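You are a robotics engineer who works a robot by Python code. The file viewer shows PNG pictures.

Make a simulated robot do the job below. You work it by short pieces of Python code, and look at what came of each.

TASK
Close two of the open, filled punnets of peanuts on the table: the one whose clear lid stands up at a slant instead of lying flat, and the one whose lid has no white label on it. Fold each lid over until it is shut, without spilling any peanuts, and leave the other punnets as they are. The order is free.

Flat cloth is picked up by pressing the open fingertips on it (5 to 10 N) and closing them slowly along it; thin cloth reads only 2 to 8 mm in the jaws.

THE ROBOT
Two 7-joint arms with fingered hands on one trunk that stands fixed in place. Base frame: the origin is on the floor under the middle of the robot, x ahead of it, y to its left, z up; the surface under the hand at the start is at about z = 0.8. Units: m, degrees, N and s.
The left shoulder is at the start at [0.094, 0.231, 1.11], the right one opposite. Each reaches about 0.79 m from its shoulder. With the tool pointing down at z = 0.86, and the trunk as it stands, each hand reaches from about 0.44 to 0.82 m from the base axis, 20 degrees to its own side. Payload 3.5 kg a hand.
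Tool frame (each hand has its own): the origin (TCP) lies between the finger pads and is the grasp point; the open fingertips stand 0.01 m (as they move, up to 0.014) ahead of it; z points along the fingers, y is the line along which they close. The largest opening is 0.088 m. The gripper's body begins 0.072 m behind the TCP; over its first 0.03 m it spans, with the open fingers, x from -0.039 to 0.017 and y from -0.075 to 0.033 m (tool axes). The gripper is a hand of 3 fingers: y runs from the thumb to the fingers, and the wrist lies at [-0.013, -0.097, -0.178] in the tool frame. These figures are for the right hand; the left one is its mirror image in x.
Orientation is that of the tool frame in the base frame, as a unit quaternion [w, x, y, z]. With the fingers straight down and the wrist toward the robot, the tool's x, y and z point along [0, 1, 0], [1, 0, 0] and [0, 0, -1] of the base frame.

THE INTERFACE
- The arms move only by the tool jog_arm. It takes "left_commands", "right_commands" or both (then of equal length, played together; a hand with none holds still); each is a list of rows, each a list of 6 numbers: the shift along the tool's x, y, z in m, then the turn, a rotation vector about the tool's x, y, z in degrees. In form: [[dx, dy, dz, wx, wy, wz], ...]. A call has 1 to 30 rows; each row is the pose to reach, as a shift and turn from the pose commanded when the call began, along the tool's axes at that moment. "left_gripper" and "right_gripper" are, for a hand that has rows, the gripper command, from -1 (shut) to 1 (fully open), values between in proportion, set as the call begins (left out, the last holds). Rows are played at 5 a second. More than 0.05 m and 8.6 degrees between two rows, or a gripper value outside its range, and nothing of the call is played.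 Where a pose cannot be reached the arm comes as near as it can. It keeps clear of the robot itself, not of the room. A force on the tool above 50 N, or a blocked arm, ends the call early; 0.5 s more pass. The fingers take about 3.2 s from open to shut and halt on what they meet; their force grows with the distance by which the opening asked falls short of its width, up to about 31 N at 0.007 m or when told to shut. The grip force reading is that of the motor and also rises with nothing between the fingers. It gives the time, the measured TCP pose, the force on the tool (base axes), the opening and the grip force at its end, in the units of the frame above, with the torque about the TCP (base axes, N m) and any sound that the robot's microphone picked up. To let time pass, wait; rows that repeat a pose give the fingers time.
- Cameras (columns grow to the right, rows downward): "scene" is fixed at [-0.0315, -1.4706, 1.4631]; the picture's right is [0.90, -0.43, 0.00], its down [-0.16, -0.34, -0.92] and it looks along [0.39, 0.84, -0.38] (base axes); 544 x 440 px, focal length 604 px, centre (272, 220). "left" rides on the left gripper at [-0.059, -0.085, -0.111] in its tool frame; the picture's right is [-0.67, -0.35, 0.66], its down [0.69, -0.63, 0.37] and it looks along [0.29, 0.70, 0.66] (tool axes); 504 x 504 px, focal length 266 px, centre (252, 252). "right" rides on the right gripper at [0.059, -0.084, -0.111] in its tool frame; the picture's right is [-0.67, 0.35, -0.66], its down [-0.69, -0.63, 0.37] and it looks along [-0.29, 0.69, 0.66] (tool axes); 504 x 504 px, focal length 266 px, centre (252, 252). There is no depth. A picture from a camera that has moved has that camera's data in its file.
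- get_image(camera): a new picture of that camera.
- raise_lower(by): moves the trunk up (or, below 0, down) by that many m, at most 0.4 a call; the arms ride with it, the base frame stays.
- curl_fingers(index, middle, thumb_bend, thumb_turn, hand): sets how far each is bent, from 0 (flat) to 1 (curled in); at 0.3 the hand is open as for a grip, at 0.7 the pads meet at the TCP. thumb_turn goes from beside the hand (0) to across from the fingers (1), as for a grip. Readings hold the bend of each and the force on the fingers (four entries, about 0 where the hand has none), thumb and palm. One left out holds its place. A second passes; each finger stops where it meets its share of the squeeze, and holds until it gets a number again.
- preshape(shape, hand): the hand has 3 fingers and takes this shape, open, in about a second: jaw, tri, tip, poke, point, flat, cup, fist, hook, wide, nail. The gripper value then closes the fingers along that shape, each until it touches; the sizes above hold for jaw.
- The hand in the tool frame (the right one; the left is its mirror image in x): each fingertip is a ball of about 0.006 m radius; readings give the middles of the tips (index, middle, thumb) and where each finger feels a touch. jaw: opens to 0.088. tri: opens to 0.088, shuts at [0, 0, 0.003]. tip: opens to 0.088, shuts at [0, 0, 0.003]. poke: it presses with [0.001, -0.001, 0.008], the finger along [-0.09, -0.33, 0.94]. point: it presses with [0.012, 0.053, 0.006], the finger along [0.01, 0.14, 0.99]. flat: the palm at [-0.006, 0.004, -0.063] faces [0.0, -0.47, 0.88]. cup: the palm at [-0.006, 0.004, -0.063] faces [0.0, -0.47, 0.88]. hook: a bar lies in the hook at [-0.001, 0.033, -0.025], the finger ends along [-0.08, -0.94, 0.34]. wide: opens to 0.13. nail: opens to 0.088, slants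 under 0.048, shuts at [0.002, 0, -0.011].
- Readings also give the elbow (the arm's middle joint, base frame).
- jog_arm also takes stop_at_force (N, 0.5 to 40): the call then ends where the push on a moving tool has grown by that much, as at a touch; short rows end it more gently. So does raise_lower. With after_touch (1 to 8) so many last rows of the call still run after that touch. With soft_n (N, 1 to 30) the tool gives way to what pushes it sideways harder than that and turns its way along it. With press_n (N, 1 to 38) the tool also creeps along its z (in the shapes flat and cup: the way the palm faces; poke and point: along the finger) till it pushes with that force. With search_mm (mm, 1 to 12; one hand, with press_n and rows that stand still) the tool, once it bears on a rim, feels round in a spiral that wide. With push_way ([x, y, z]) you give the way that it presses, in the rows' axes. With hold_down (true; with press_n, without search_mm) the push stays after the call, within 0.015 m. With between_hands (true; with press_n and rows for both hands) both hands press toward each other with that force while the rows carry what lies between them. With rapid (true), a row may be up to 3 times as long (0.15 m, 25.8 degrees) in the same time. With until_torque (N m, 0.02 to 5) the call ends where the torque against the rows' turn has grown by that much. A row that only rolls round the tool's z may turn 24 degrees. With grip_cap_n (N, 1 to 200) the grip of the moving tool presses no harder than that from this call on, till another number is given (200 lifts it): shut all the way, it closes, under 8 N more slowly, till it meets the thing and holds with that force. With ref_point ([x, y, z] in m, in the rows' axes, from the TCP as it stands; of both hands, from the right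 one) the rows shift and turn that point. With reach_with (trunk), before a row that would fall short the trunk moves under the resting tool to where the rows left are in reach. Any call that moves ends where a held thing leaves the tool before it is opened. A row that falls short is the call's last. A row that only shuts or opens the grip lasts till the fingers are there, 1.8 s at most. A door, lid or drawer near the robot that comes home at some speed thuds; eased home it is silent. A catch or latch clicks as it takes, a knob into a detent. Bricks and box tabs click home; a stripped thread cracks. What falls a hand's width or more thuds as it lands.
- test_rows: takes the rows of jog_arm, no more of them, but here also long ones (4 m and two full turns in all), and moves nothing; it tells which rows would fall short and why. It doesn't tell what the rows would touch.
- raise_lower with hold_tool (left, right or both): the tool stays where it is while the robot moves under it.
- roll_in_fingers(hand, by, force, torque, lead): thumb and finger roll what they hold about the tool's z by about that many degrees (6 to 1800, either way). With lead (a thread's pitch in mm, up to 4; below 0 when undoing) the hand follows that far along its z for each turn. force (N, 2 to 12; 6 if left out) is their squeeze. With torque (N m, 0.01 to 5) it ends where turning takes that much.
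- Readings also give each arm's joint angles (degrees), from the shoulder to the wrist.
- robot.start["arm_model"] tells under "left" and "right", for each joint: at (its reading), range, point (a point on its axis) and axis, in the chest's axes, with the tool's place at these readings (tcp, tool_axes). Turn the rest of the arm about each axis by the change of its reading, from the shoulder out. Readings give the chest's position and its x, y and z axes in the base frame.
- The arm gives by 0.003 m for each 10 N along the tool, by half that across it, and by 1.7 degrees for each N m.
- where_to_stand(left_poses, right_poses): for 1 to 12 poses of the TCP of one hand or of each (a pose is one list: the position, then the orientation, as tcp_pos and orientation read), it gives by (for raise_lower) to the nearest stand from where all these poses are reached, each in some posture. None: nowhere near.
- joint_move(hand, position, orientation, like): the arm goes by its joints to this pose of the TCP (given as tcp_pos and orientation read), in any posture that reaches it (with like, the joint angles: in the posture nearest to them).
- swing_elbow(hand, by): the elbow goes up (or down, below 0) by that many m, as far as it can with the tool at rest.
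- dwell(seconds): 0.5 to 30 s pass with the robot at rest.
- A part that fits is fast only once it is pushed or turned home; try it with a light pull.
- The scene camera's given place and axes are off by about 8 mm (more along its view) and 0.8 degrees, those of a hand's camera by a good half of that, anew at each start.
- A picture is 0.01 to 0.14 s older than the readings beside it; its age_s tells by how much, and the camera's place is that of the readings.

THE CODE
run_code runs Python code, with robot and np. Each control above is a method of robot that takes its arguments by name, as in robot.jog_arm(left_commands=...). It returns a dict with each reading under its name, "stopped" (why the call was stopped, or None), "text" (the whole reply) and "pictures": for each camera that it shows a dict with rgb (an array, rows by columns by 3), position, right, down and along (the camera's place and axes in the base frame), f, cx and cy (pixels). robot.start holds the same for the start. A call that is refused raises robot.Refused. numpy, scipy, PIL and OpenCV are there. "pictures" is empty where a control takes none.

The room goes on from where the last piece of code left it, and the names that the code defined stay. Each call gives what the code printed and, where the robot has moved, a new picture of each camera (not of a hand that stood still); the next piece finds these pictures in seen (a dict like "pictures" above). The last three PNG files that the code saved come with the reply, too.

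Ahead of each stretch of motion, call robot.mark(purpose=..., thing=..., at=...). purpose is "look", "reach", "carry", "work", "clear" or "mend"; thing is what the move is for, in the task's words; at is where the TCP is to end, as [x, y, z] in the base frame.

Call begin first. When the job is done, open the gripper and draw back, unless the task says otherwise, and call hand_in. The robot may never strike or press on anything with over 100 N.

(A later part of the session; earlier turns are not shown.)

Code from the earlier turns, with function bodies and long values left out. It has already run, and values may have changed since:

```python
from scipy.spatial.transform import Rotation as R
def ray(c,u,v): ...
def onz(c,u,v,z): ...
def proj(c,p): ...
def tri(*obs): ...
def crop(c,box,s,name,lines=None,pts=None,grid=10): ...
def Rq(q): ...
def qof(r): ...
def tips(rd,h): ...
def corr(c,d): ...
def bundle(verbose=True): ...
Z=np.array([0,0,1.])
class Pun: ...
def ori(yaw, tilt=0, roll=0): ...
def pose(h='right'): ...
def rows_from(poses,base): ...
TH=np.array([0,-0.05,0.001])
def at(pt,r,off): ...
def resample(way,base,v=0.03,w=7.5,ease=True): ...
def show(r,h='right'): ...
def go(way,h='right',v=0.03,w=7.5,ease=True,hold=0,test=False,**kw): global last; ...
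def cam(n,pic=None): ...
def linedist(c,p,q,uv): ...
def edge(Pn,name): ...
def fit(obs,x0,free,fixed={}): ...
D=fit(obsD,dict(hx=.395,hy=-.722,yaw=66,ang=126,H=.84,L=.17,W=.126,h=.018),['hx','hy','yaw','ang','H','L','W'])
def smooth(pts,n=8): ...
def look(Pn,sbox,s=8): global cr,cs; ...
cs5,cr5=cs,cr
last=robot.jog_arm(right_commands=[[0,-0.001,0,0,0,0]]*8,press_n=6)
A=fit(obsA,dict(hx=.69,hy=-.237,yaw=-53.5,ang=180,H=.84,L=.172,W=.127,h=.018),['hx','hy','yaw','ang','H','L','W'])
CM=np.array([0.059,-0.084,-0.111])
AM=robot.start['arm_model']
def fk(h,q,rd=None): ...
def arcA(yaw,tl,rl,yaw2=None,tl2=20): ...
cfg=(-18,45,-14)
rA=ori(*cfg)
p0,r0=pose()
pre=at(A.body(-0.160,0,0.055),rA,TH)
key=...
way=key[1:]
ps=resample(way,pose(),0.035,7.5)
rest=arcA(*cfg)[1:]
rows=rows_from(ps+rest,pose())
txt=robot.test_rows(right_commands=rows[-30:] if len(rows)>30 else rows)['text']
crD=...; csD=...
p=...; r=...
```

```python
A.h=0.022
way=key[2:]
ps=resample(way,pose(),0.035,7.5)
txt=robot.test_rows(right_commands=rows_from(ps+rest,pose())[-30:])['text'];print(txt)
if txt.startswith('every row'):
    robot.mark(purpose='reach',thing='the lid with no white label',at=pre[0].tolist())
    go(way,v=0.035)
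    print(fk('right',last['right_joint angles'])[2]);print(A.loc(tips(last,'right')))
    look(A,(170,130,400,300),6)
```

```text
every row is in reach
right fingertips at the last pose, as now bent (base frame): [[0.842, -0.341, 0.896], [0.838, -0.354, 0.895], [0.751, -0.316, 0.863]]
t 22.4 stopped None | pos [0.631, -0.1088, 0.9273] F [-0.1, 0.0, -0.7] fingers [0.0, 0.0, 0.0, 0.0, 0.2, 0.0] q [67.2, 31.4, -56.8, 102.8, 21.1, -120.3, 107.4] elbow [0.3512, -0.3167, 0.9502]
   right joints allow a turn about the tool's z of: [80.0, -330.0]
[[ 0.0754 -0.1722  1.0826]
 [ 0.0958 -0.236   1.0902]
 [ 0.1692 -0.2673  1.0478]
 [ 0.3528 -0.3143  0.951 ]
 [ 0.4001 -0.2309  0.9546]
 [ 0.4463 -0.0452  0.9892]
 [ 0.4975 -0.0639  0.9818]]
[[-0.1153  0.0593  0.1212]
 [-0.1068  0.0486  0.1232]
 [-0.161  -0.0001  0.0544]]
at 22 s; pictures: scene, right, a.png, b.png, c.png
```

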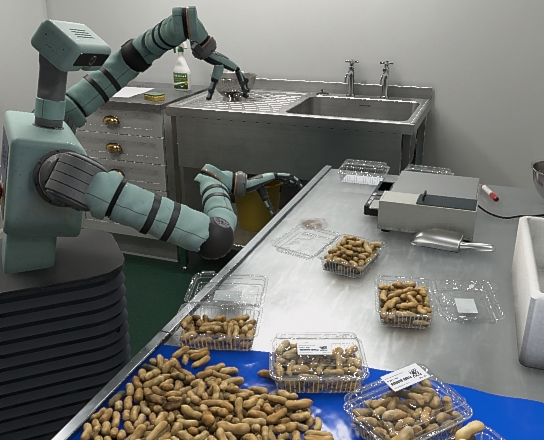

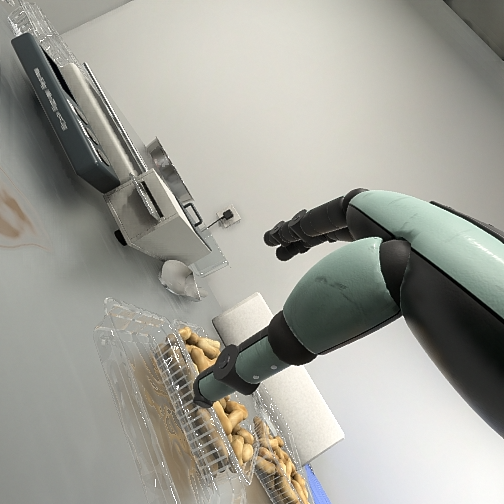

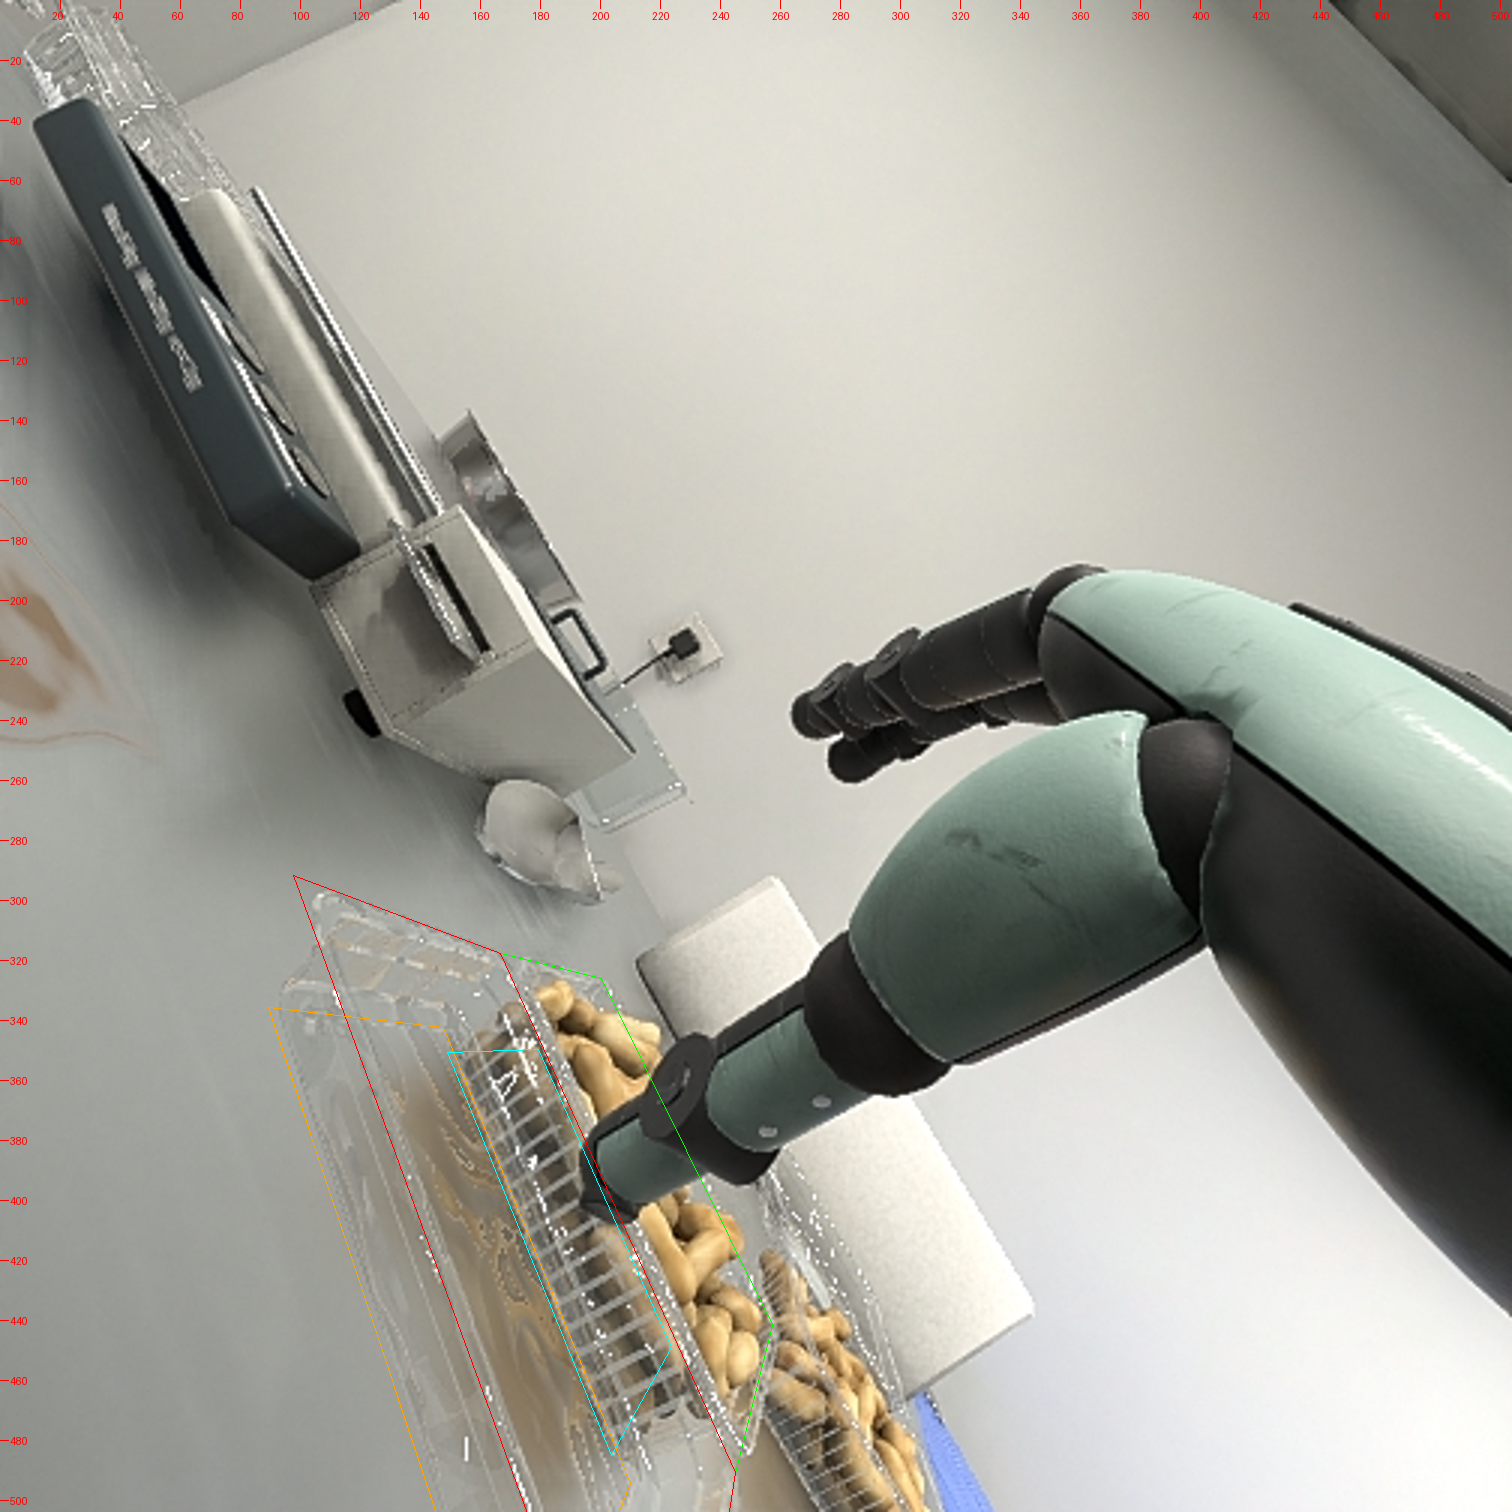

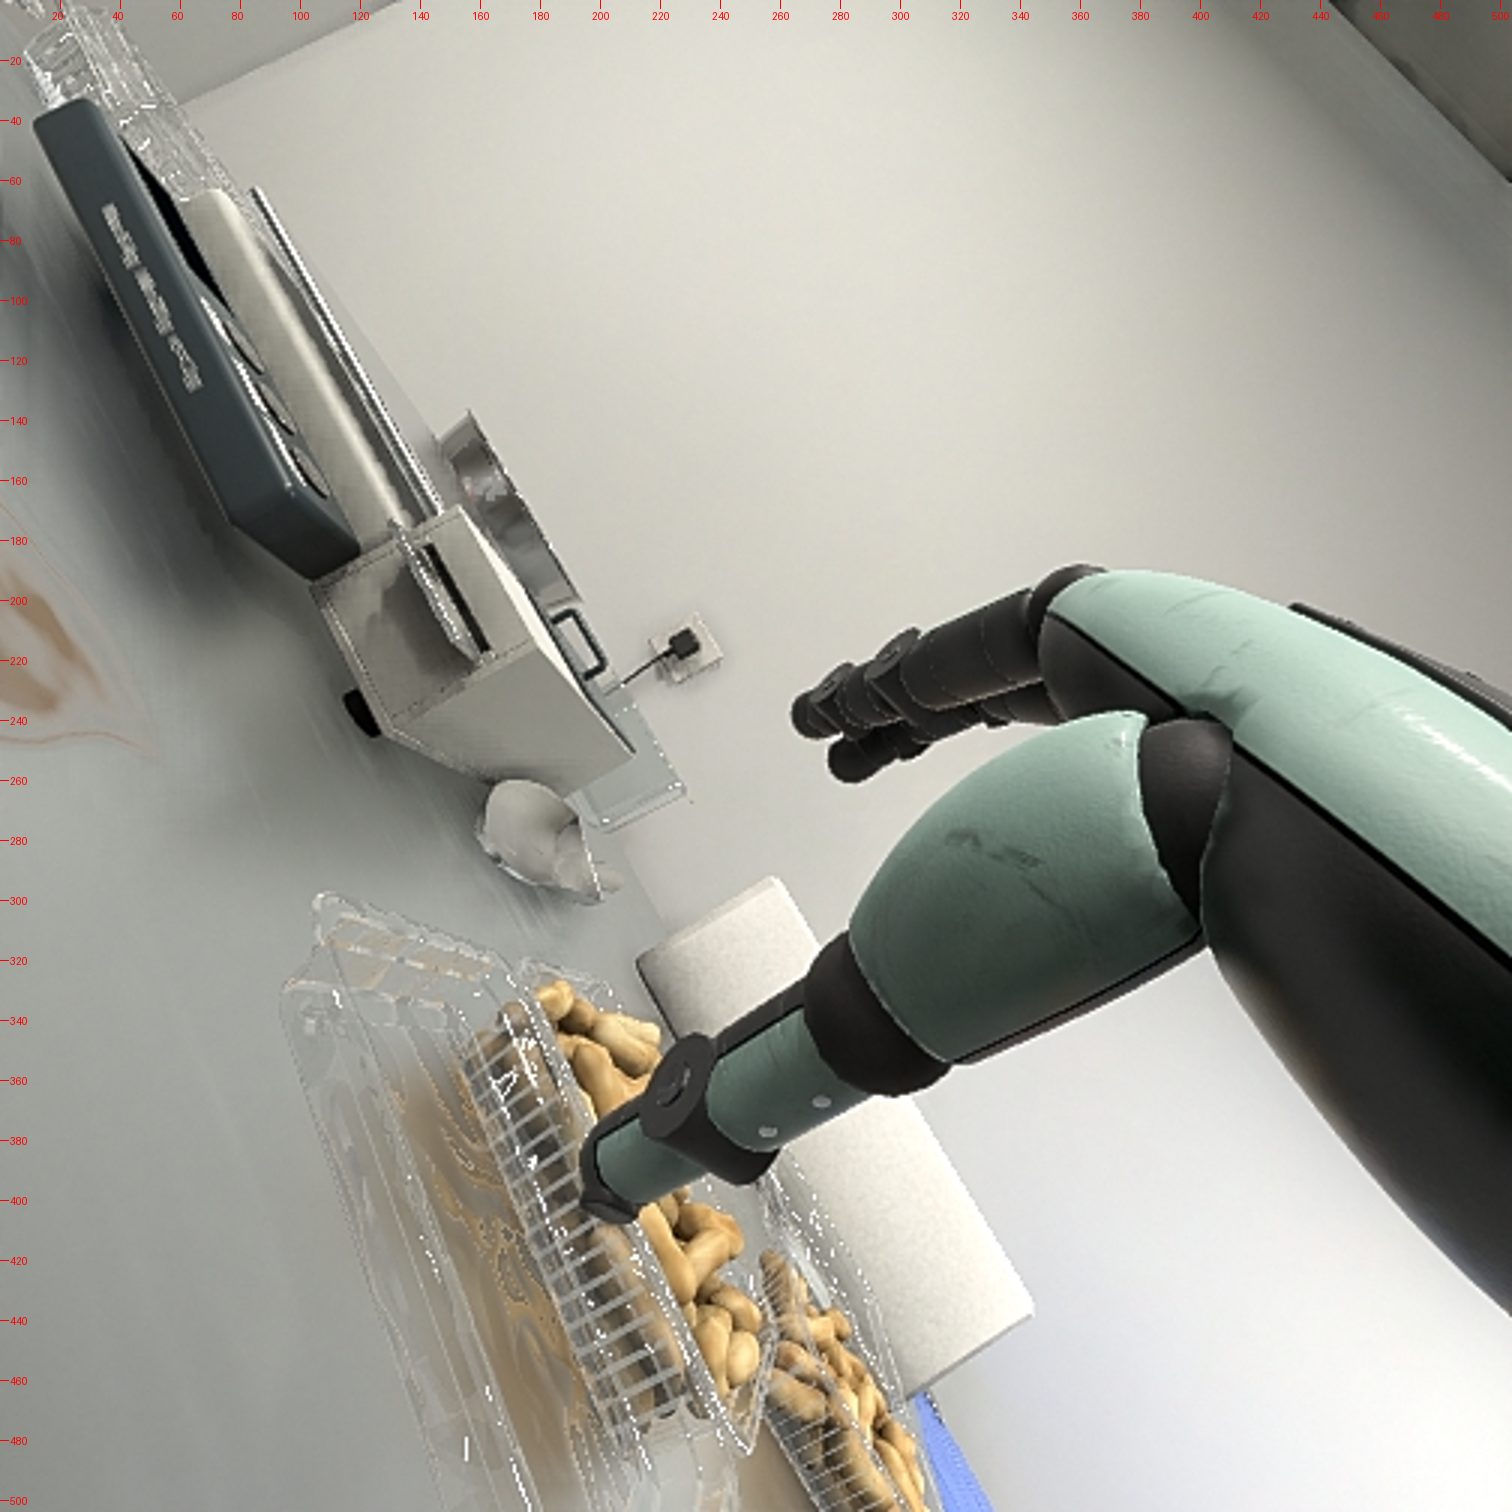

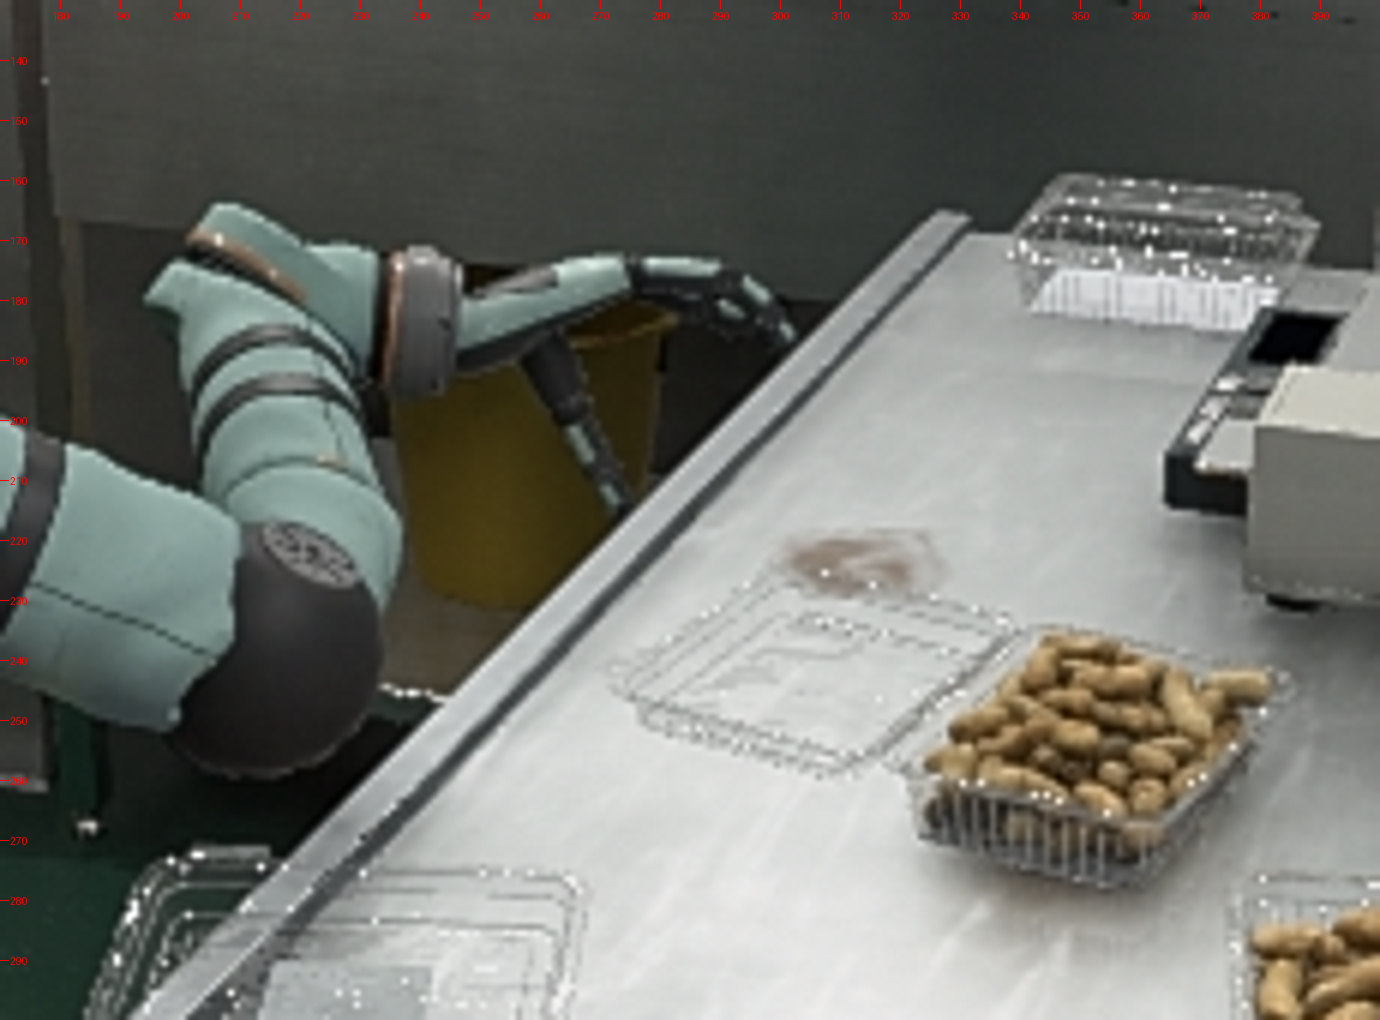

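```python
def ikstep(h,q,p,r,ez=None):
    q=np.array(q,float)
    def err(q):
        a,b,js=fk(h,q);e=np.r_[p-a,0.3*(r*b.inv()).as_rotvec()]
        return e if ez is None else np.r_[e,ez-js[3,2]]
    for _ in range(6):
        e=err(q);J=np.array([(e-err(q+np.eye(7)[i]*0.01))/0.01 for i in range(7)]).T
        q=q+np.linalg.pinv(J)@e
    return q
def rot_at(a):
    k=np.clip((110-a)/110,0,1);return ori(-18,45+(18-45)*k,-14*(1-k))
path=[at(A.body(-0.158,0,0.01),rA,TH),at(A.body(-0.148,0,-0.018),rA,TH),at(A.body(-0.128,0,-0.021),rA,TH)]+[at(A.lid(0.10,0,0.029,a),rot_at(a),TH) for a in (170,150,130,110,90,70,50,30,10,0)]
for up in (0,0.03,0.06,0.09):
    q=np.array(last['right_joint angles']);p,r,js=fk('right',q)
    for u in np.linspace(0,up,5): q=ikstep('right',q,p,r,js[3,2]+u)
    print('up',up,q.round(0))
    for p,r in path:
        q=ikstep('right',q,p,r);js2=fk('right',q)[2]
        if up in(0,0.06): print('  ',q.round(0),js2[3].round(3),js2[5].round(3),(p+r.apply(CM)).round(3))
```

```text
up 0 [  67.   31.  -57.  103.   21. -120.  107.]
   [  65.   31.  -62.   99.   16. -116.  111.] [ 0.345 -0.317  0.939] [ 0.449 -0.05   0.941] [ 0.521 -0.01   0.887]
   [  64.   32.  -65.   95.   13. -112.  114.] [ 0.341 -0.321  0.935] [ 0.454 -0.058  0.913] [ 0.527 -0.018  0.859]
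   [  65.   34.  -65.   94.   13. -108.  114.] [ 0.342 -0.331  0.942] [ 0.466 -0.074  0.91 ] [ 0.539 -0.034  0.856]
   [  66.   37.  -65.   93.   14. -104.  113.] [ 0.345 -0.344  0.956] [ 0.481 -0.093  0.92 ] [ 0.553 -0.054  0.866]
   [  68.   39.  -62.   97.   18. -106.  109.] [ 0.349 -0.35   0.97 ] [ 0.482 -0.095  0.956] [ 0.555 -0.055  0.902]
   [  71.   42.  -60.   98.   21. -105.  106.] [ 0.353 -0.359  0.988] [ 0.491 -0.107  0.989] [ 0.563 -0.067  0.935]
   [  73.   46.  -59.   98.   24. -101.  103.] [ 0.354 -0.371  1.008] [ 0.506 -0.127  1.016] [ 0.578 -0.087  0.961]
   [ 76.  49. -57.  93.  30. -95.  99.] [ 0.354 -0.382  1.028] [ 0.533 -0.157  1.045] [ 0.602 -0.115  0.989]
   [ 78.  51. -56.  86.  35. -86.  94.] [ 0.353 -0.388  1.043] [ 0.562 -0.192  1.061] [ 0.629 -0.147  1.004]
   [ 79.  52. -56.  77.  39. -76.  88.] [ 0.355 -0.389  1.05 ] [ 0.592 -0.227  1.065] [ 0.655 -0.179  1.006]
   [ 80.  50. -57.  66.  43. -67.  81.] [ 0.359 -0.381  1.05 ] [ 0.62  -0.26   1.055] [ 0.679 -0.208  0.996]
   [ 80.  47. -58.  54.  48. -58.  72.] [ 0.366 -0.366  1.045] [ 0.642 -0.287  1.035] [ 0.698 -0.231  0.976]
   [ 81.  45. -58.  47.  51. -54.  67.] [ 0.37  -0.355  1.041] [ 0.651 -0.297  1.022] [ 0.705 -0.24   0.963]
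up 0.03 [  73.   35.  -64.  103.   29. -124.  116.]
up 0.06 [  79.   37.  -72.  103.   36. -126.  124.]
   [  77.   36.  -77.   99.   31. -121.  127.] [ 0.37  -0.321  0.994] [ 0.449 -0.05   0.941] [ 0.521 -0.01   0.887]
   [  76.   36.  -80.   96.   28. -117.  129.] [ 0.368 -0.321  0.988] [ 0.454 -0.058  0.913] [ 0.527 -0.018  0.859]
   [  76.   38.  -81.   94.   27. -113.  129.] [ 0.368 -0.33   0.995] [ 0.466 -0.074  0.91 ] [ 0.539 -0.034  0.856]
   [  78.   41.  -82.   94.   26. -108.  127.] [ 0.368 -0.342  1.01 ] [ 0.481 -0.093  0.92 ] [ 0.553 -0.054  0.866]
   [  81.   43.  -80.   97.   30. -110.  124.] [ 0.37  -0.35   1.028] [ 0.482 -0.095  0.956] [ 0.555 -0.055  0.902]
   [  84.   47.  -78.   99.   32. -108.  121.] [ 0.369 -0.361  1.049] [ 0.491 -0.107  0.989] [ 0.563 -0.067  0.935]
   [  86.   50.  -78.   98.   33. -102.  118.] [ 0.366 -0.373  1.07 ] [ 0.506 -0.127  1.016] [ 0.578 -0.087  0.961]
   [ 89.  54. -77.  94.  38. -93. 112.] [ 0.361 -0.384  1.089] [ 0.533 -0.157  1.045] [ 0.602 -0.115  0.989]
   [ 90.  56. -77.  87.  41. -82. 106.] [ 0.358 -0.39   1.099] [ 0.562 -0.192  1.061] [ 0.629 -0.147  1.004]
   [ 91.  56. -77.  77.  45. -71.  99.] [ 0.358 -0.39   1.1  ] [ 0.592 -0.227  1.065] [ 0.655 -0.179  1.006]
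   [ 90.  54. -78.  66.  49. -61.  90.] [ 0.362 -0.382  1.094] [ 0.62  -0.26   1.055] [ 0.679 -0.208  0.996]
   [ 89.  50. -79.  54.  55. -52.  80.] [ 0.37  -0.367  1.08 ] [ 0.642 -0.287  1.035] [ 0.698 -0.231  0.976]
   [ 88.  47. -78.  47.  60. -48.  74.] [ 0.374 -0.356  1.071] [ 0.651 -0.297  1.022] [ 0.705 -0.24   0.963]
up 0.09 [  85.   39.  -79.  103.   43. -127.  132.]
at 22 s; pictures: none, as the robot has not moved
```

```python
w=at(A.body(-0.155,0,0.008),rA,TH)
robot.mark(purpose='reach',thing='the lid with no white label',at=w[0].tolist())
go([w],v=0.016)
print(A.loc(tips(last,'right')))
look(A,(170,150,400,320),6)
```

```text
t 23.6 stopped None | pos [0.6353, -0.1143, 0.8812] F [-0.5, 0.4, 0.0] fingers [0.0, 0.0, 0.0, 0.0, 0.0, 0.1] q [64.2, 31.3, -60.9, 98.6, 14.8, -114.8, 110.3] elbow [0.3402, -0.317, 0.9353]
   right joints allow a turn about the tool's z of: [80.0, -330.0]
[[-0.1084  0.0593  0.0753]
 [-0.1     0.0486  0.0773]
 [-0.1538  0.0002  0.0081]]
at 24 s; pictures: scene, right, a.png, b.png, c.png
```

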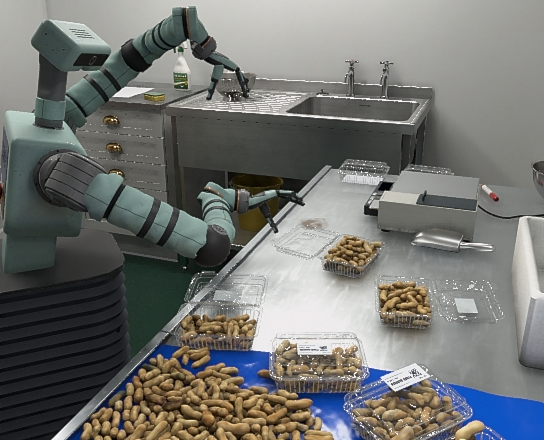

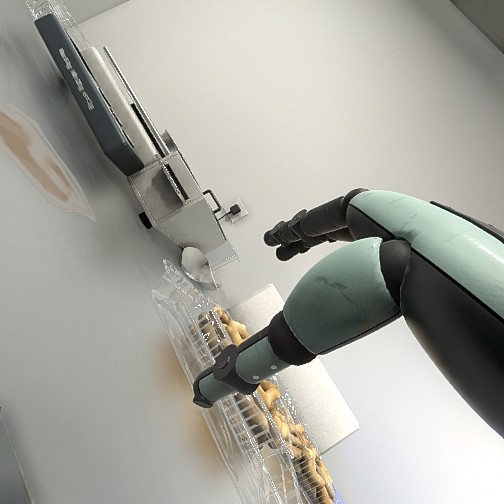

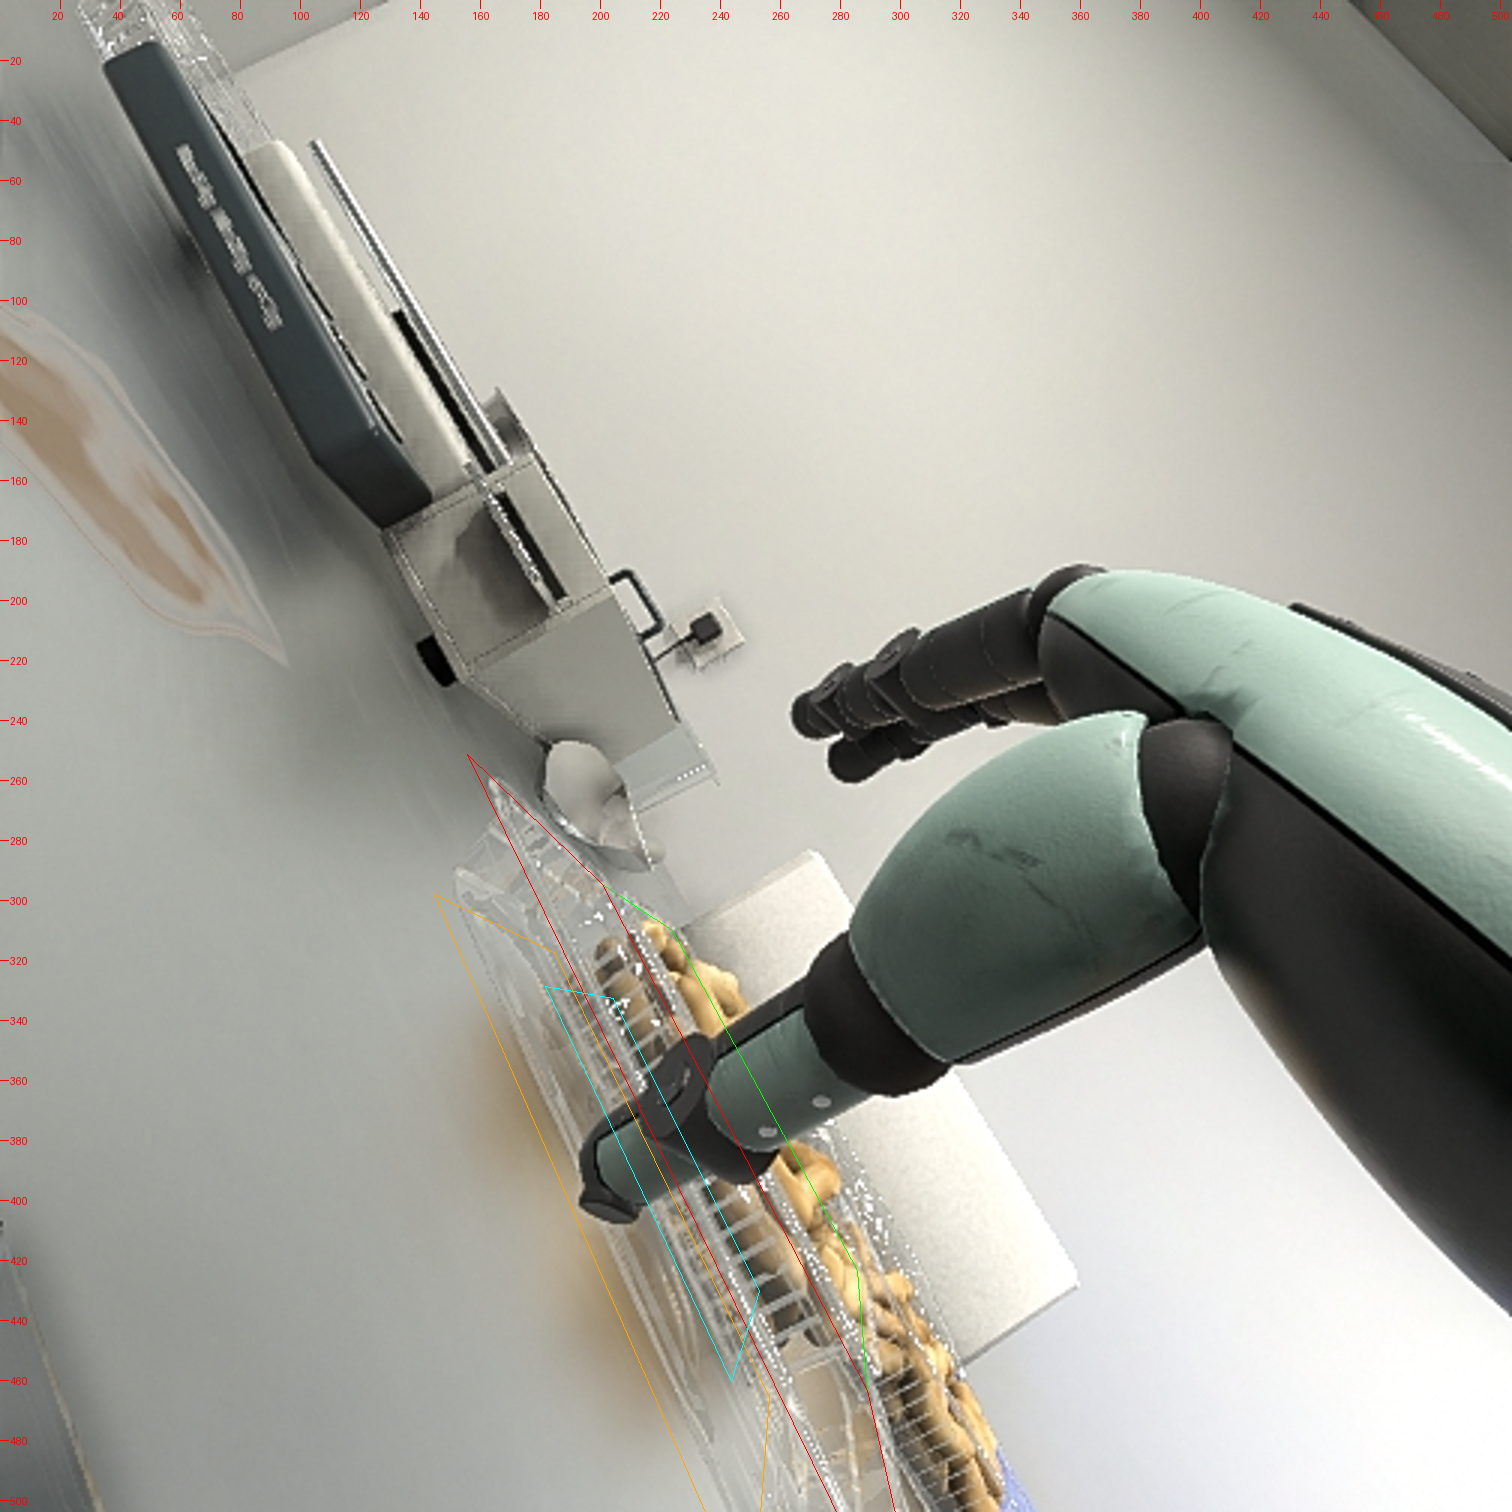

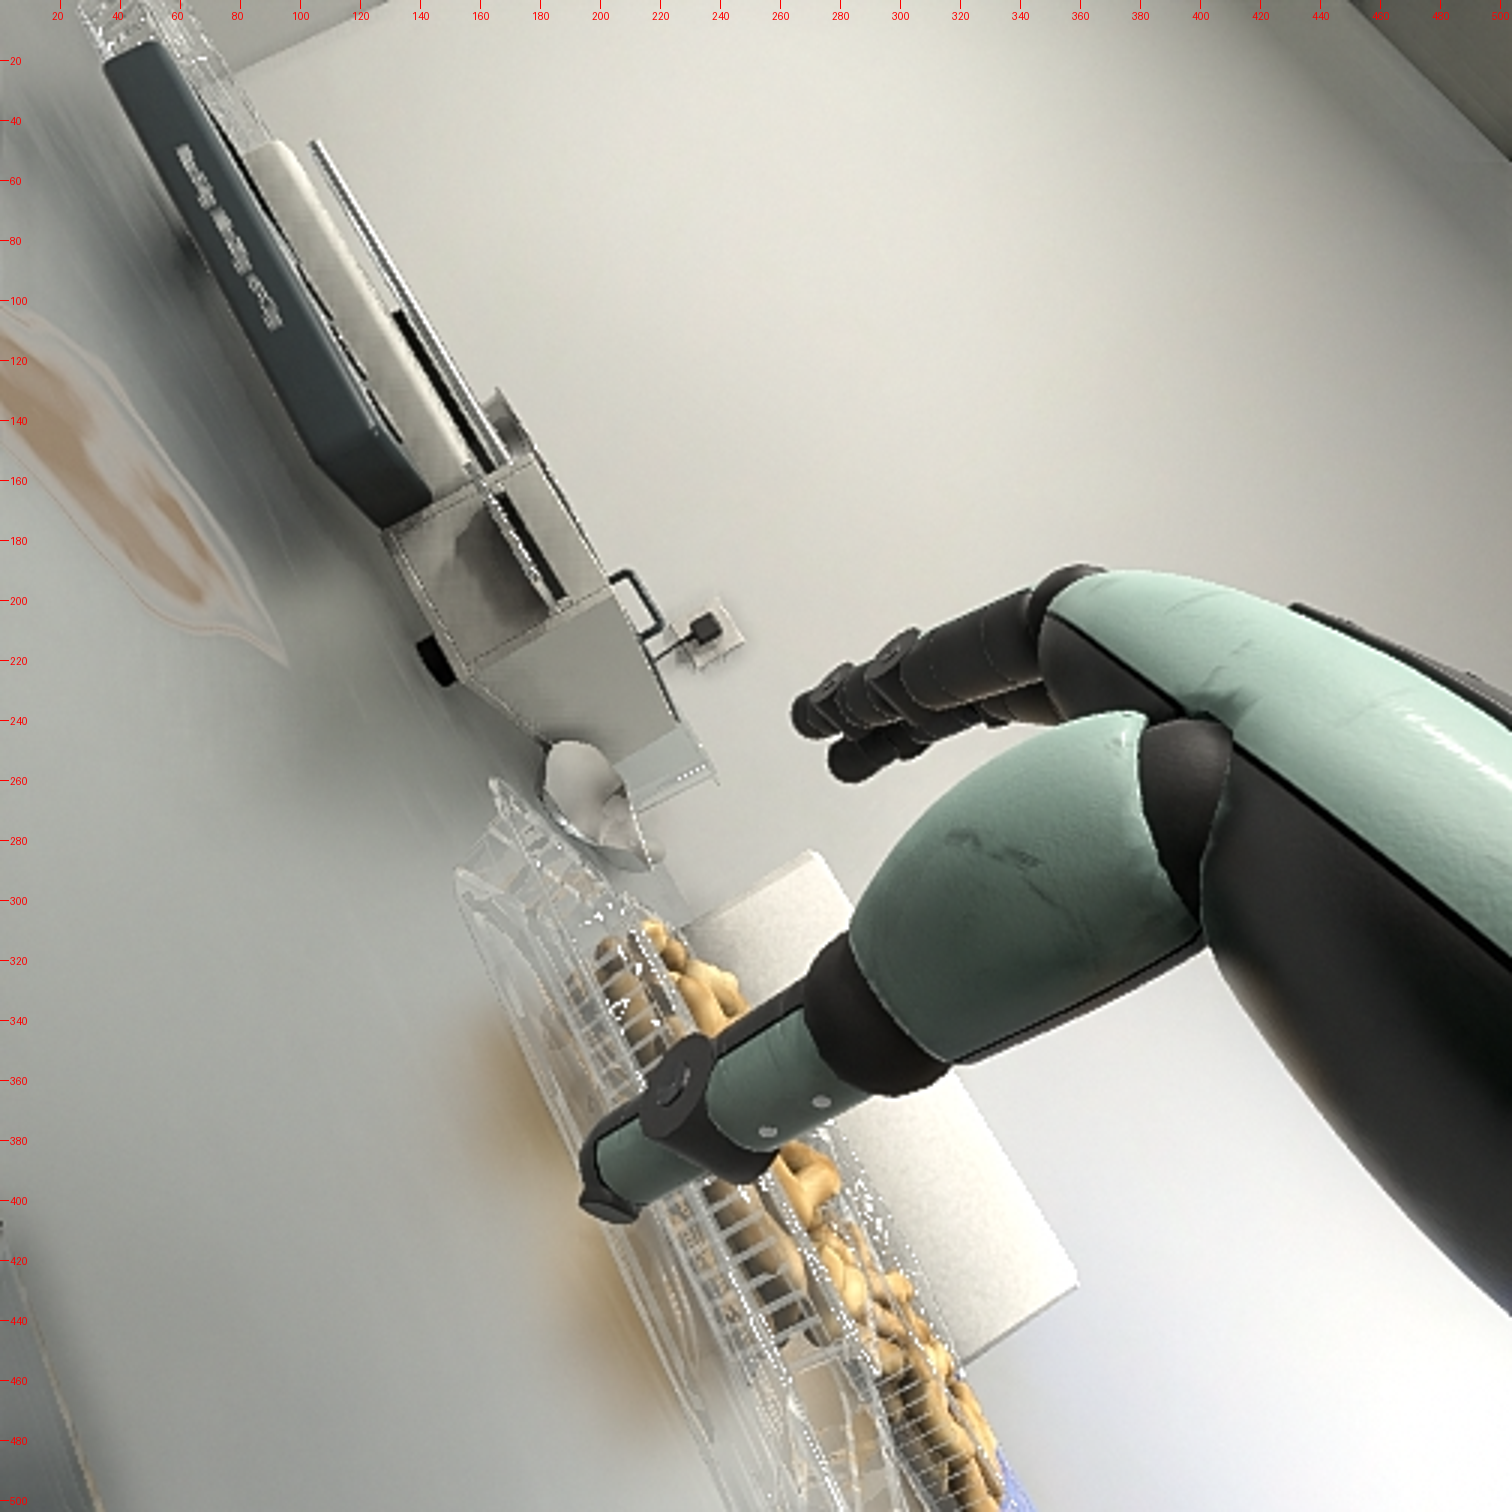

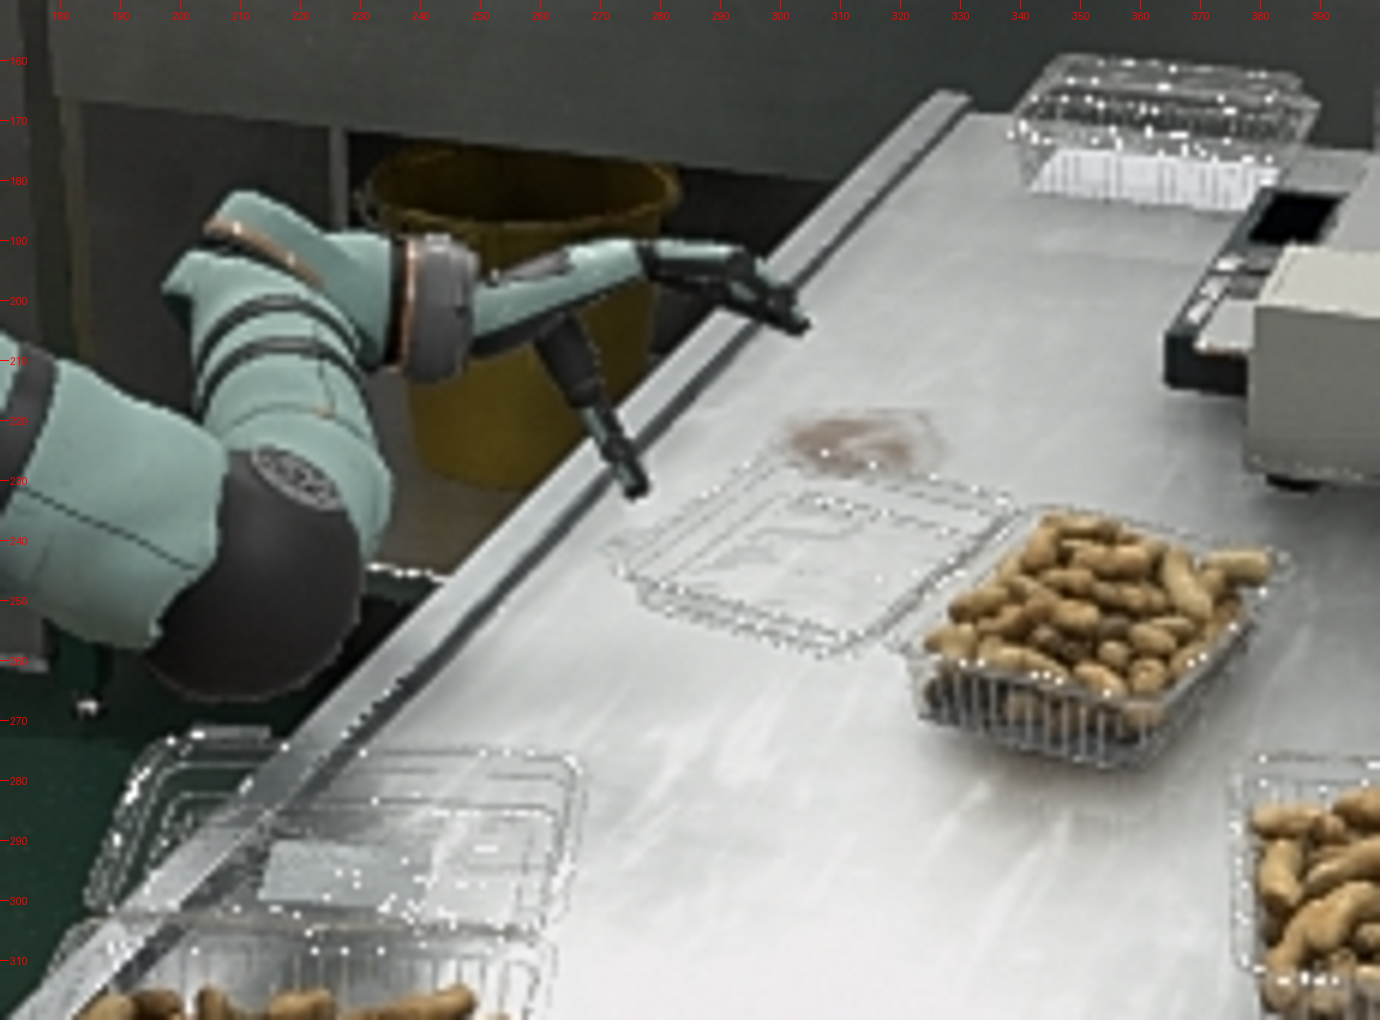

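```python
rT=lambda a:np.interp(a,[0,100,115,130,145,160,176],[0.096,0.096,0.097,0.102,0.110,0.115,0.118])
p0,r0=pose()
pts=smooth([p0+r0.apply(TH),A.body(-0.145,0,-0.013),A.body(-0.132,0,-0.021),A.body(-0.121,0,-0.0215)],4)
print(A.loc(pts)[:,2].min())
w1=[at(p,rA,TH) for p in pts]
w2=[at(A.lid(rT(a),0,0.029,a),rA,TH) for a in np.arange(174,137,-4)]
full=resample(w1+w2,pose(),0.01)+[at(A.lid(rT(a),0,0.029,a),rot_at(a),TH) for a in range(120,-1,-20)]
txt=robot.test_rows(right_commands=rows_from(full,pose()))['text'];print(txt)
if txt.startswith('every row'):
    robot.mark(purpose='work',thing='the lid with no white label',at=w2[-1][0].tolist())
    go(w1+w2,v=0.009)
    print(A.loc(tips(last,'right')));A.ang=138
    look(A,(220,160,400,300),8)
```

```text
-0.021652752487470894
every row is in reach
right fingertips at the last pose, as now bent (base frame): [[0.843, -0.336, 0.896], [0.839, -0.35, 0.895], [0.75, -0.312, 0.866]]
t 27.2 stopped None | pos [0.6692, -0.1599, 0.9219] F [0.4, 0.4, -0.7] fingers [0.0, 0.1, 0.0, 0.0, 0.1, 0.0] q [69.4, 40.5, -60.1, 99.2, 19.9, -106.9, 107.2] elbow [0.3502, -0.3531, 0.9802]
   right joints allow a turn about the tool's z of: [90.0, -320.0]
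[[-0.0518  0.0597  0.1161]
 [-0.0432  0.049   0.118 ]
 [-0.0979 -0.0006  0.0485]]
at 27 s; pictures: scene, right, a.png, b.png, c.png
```

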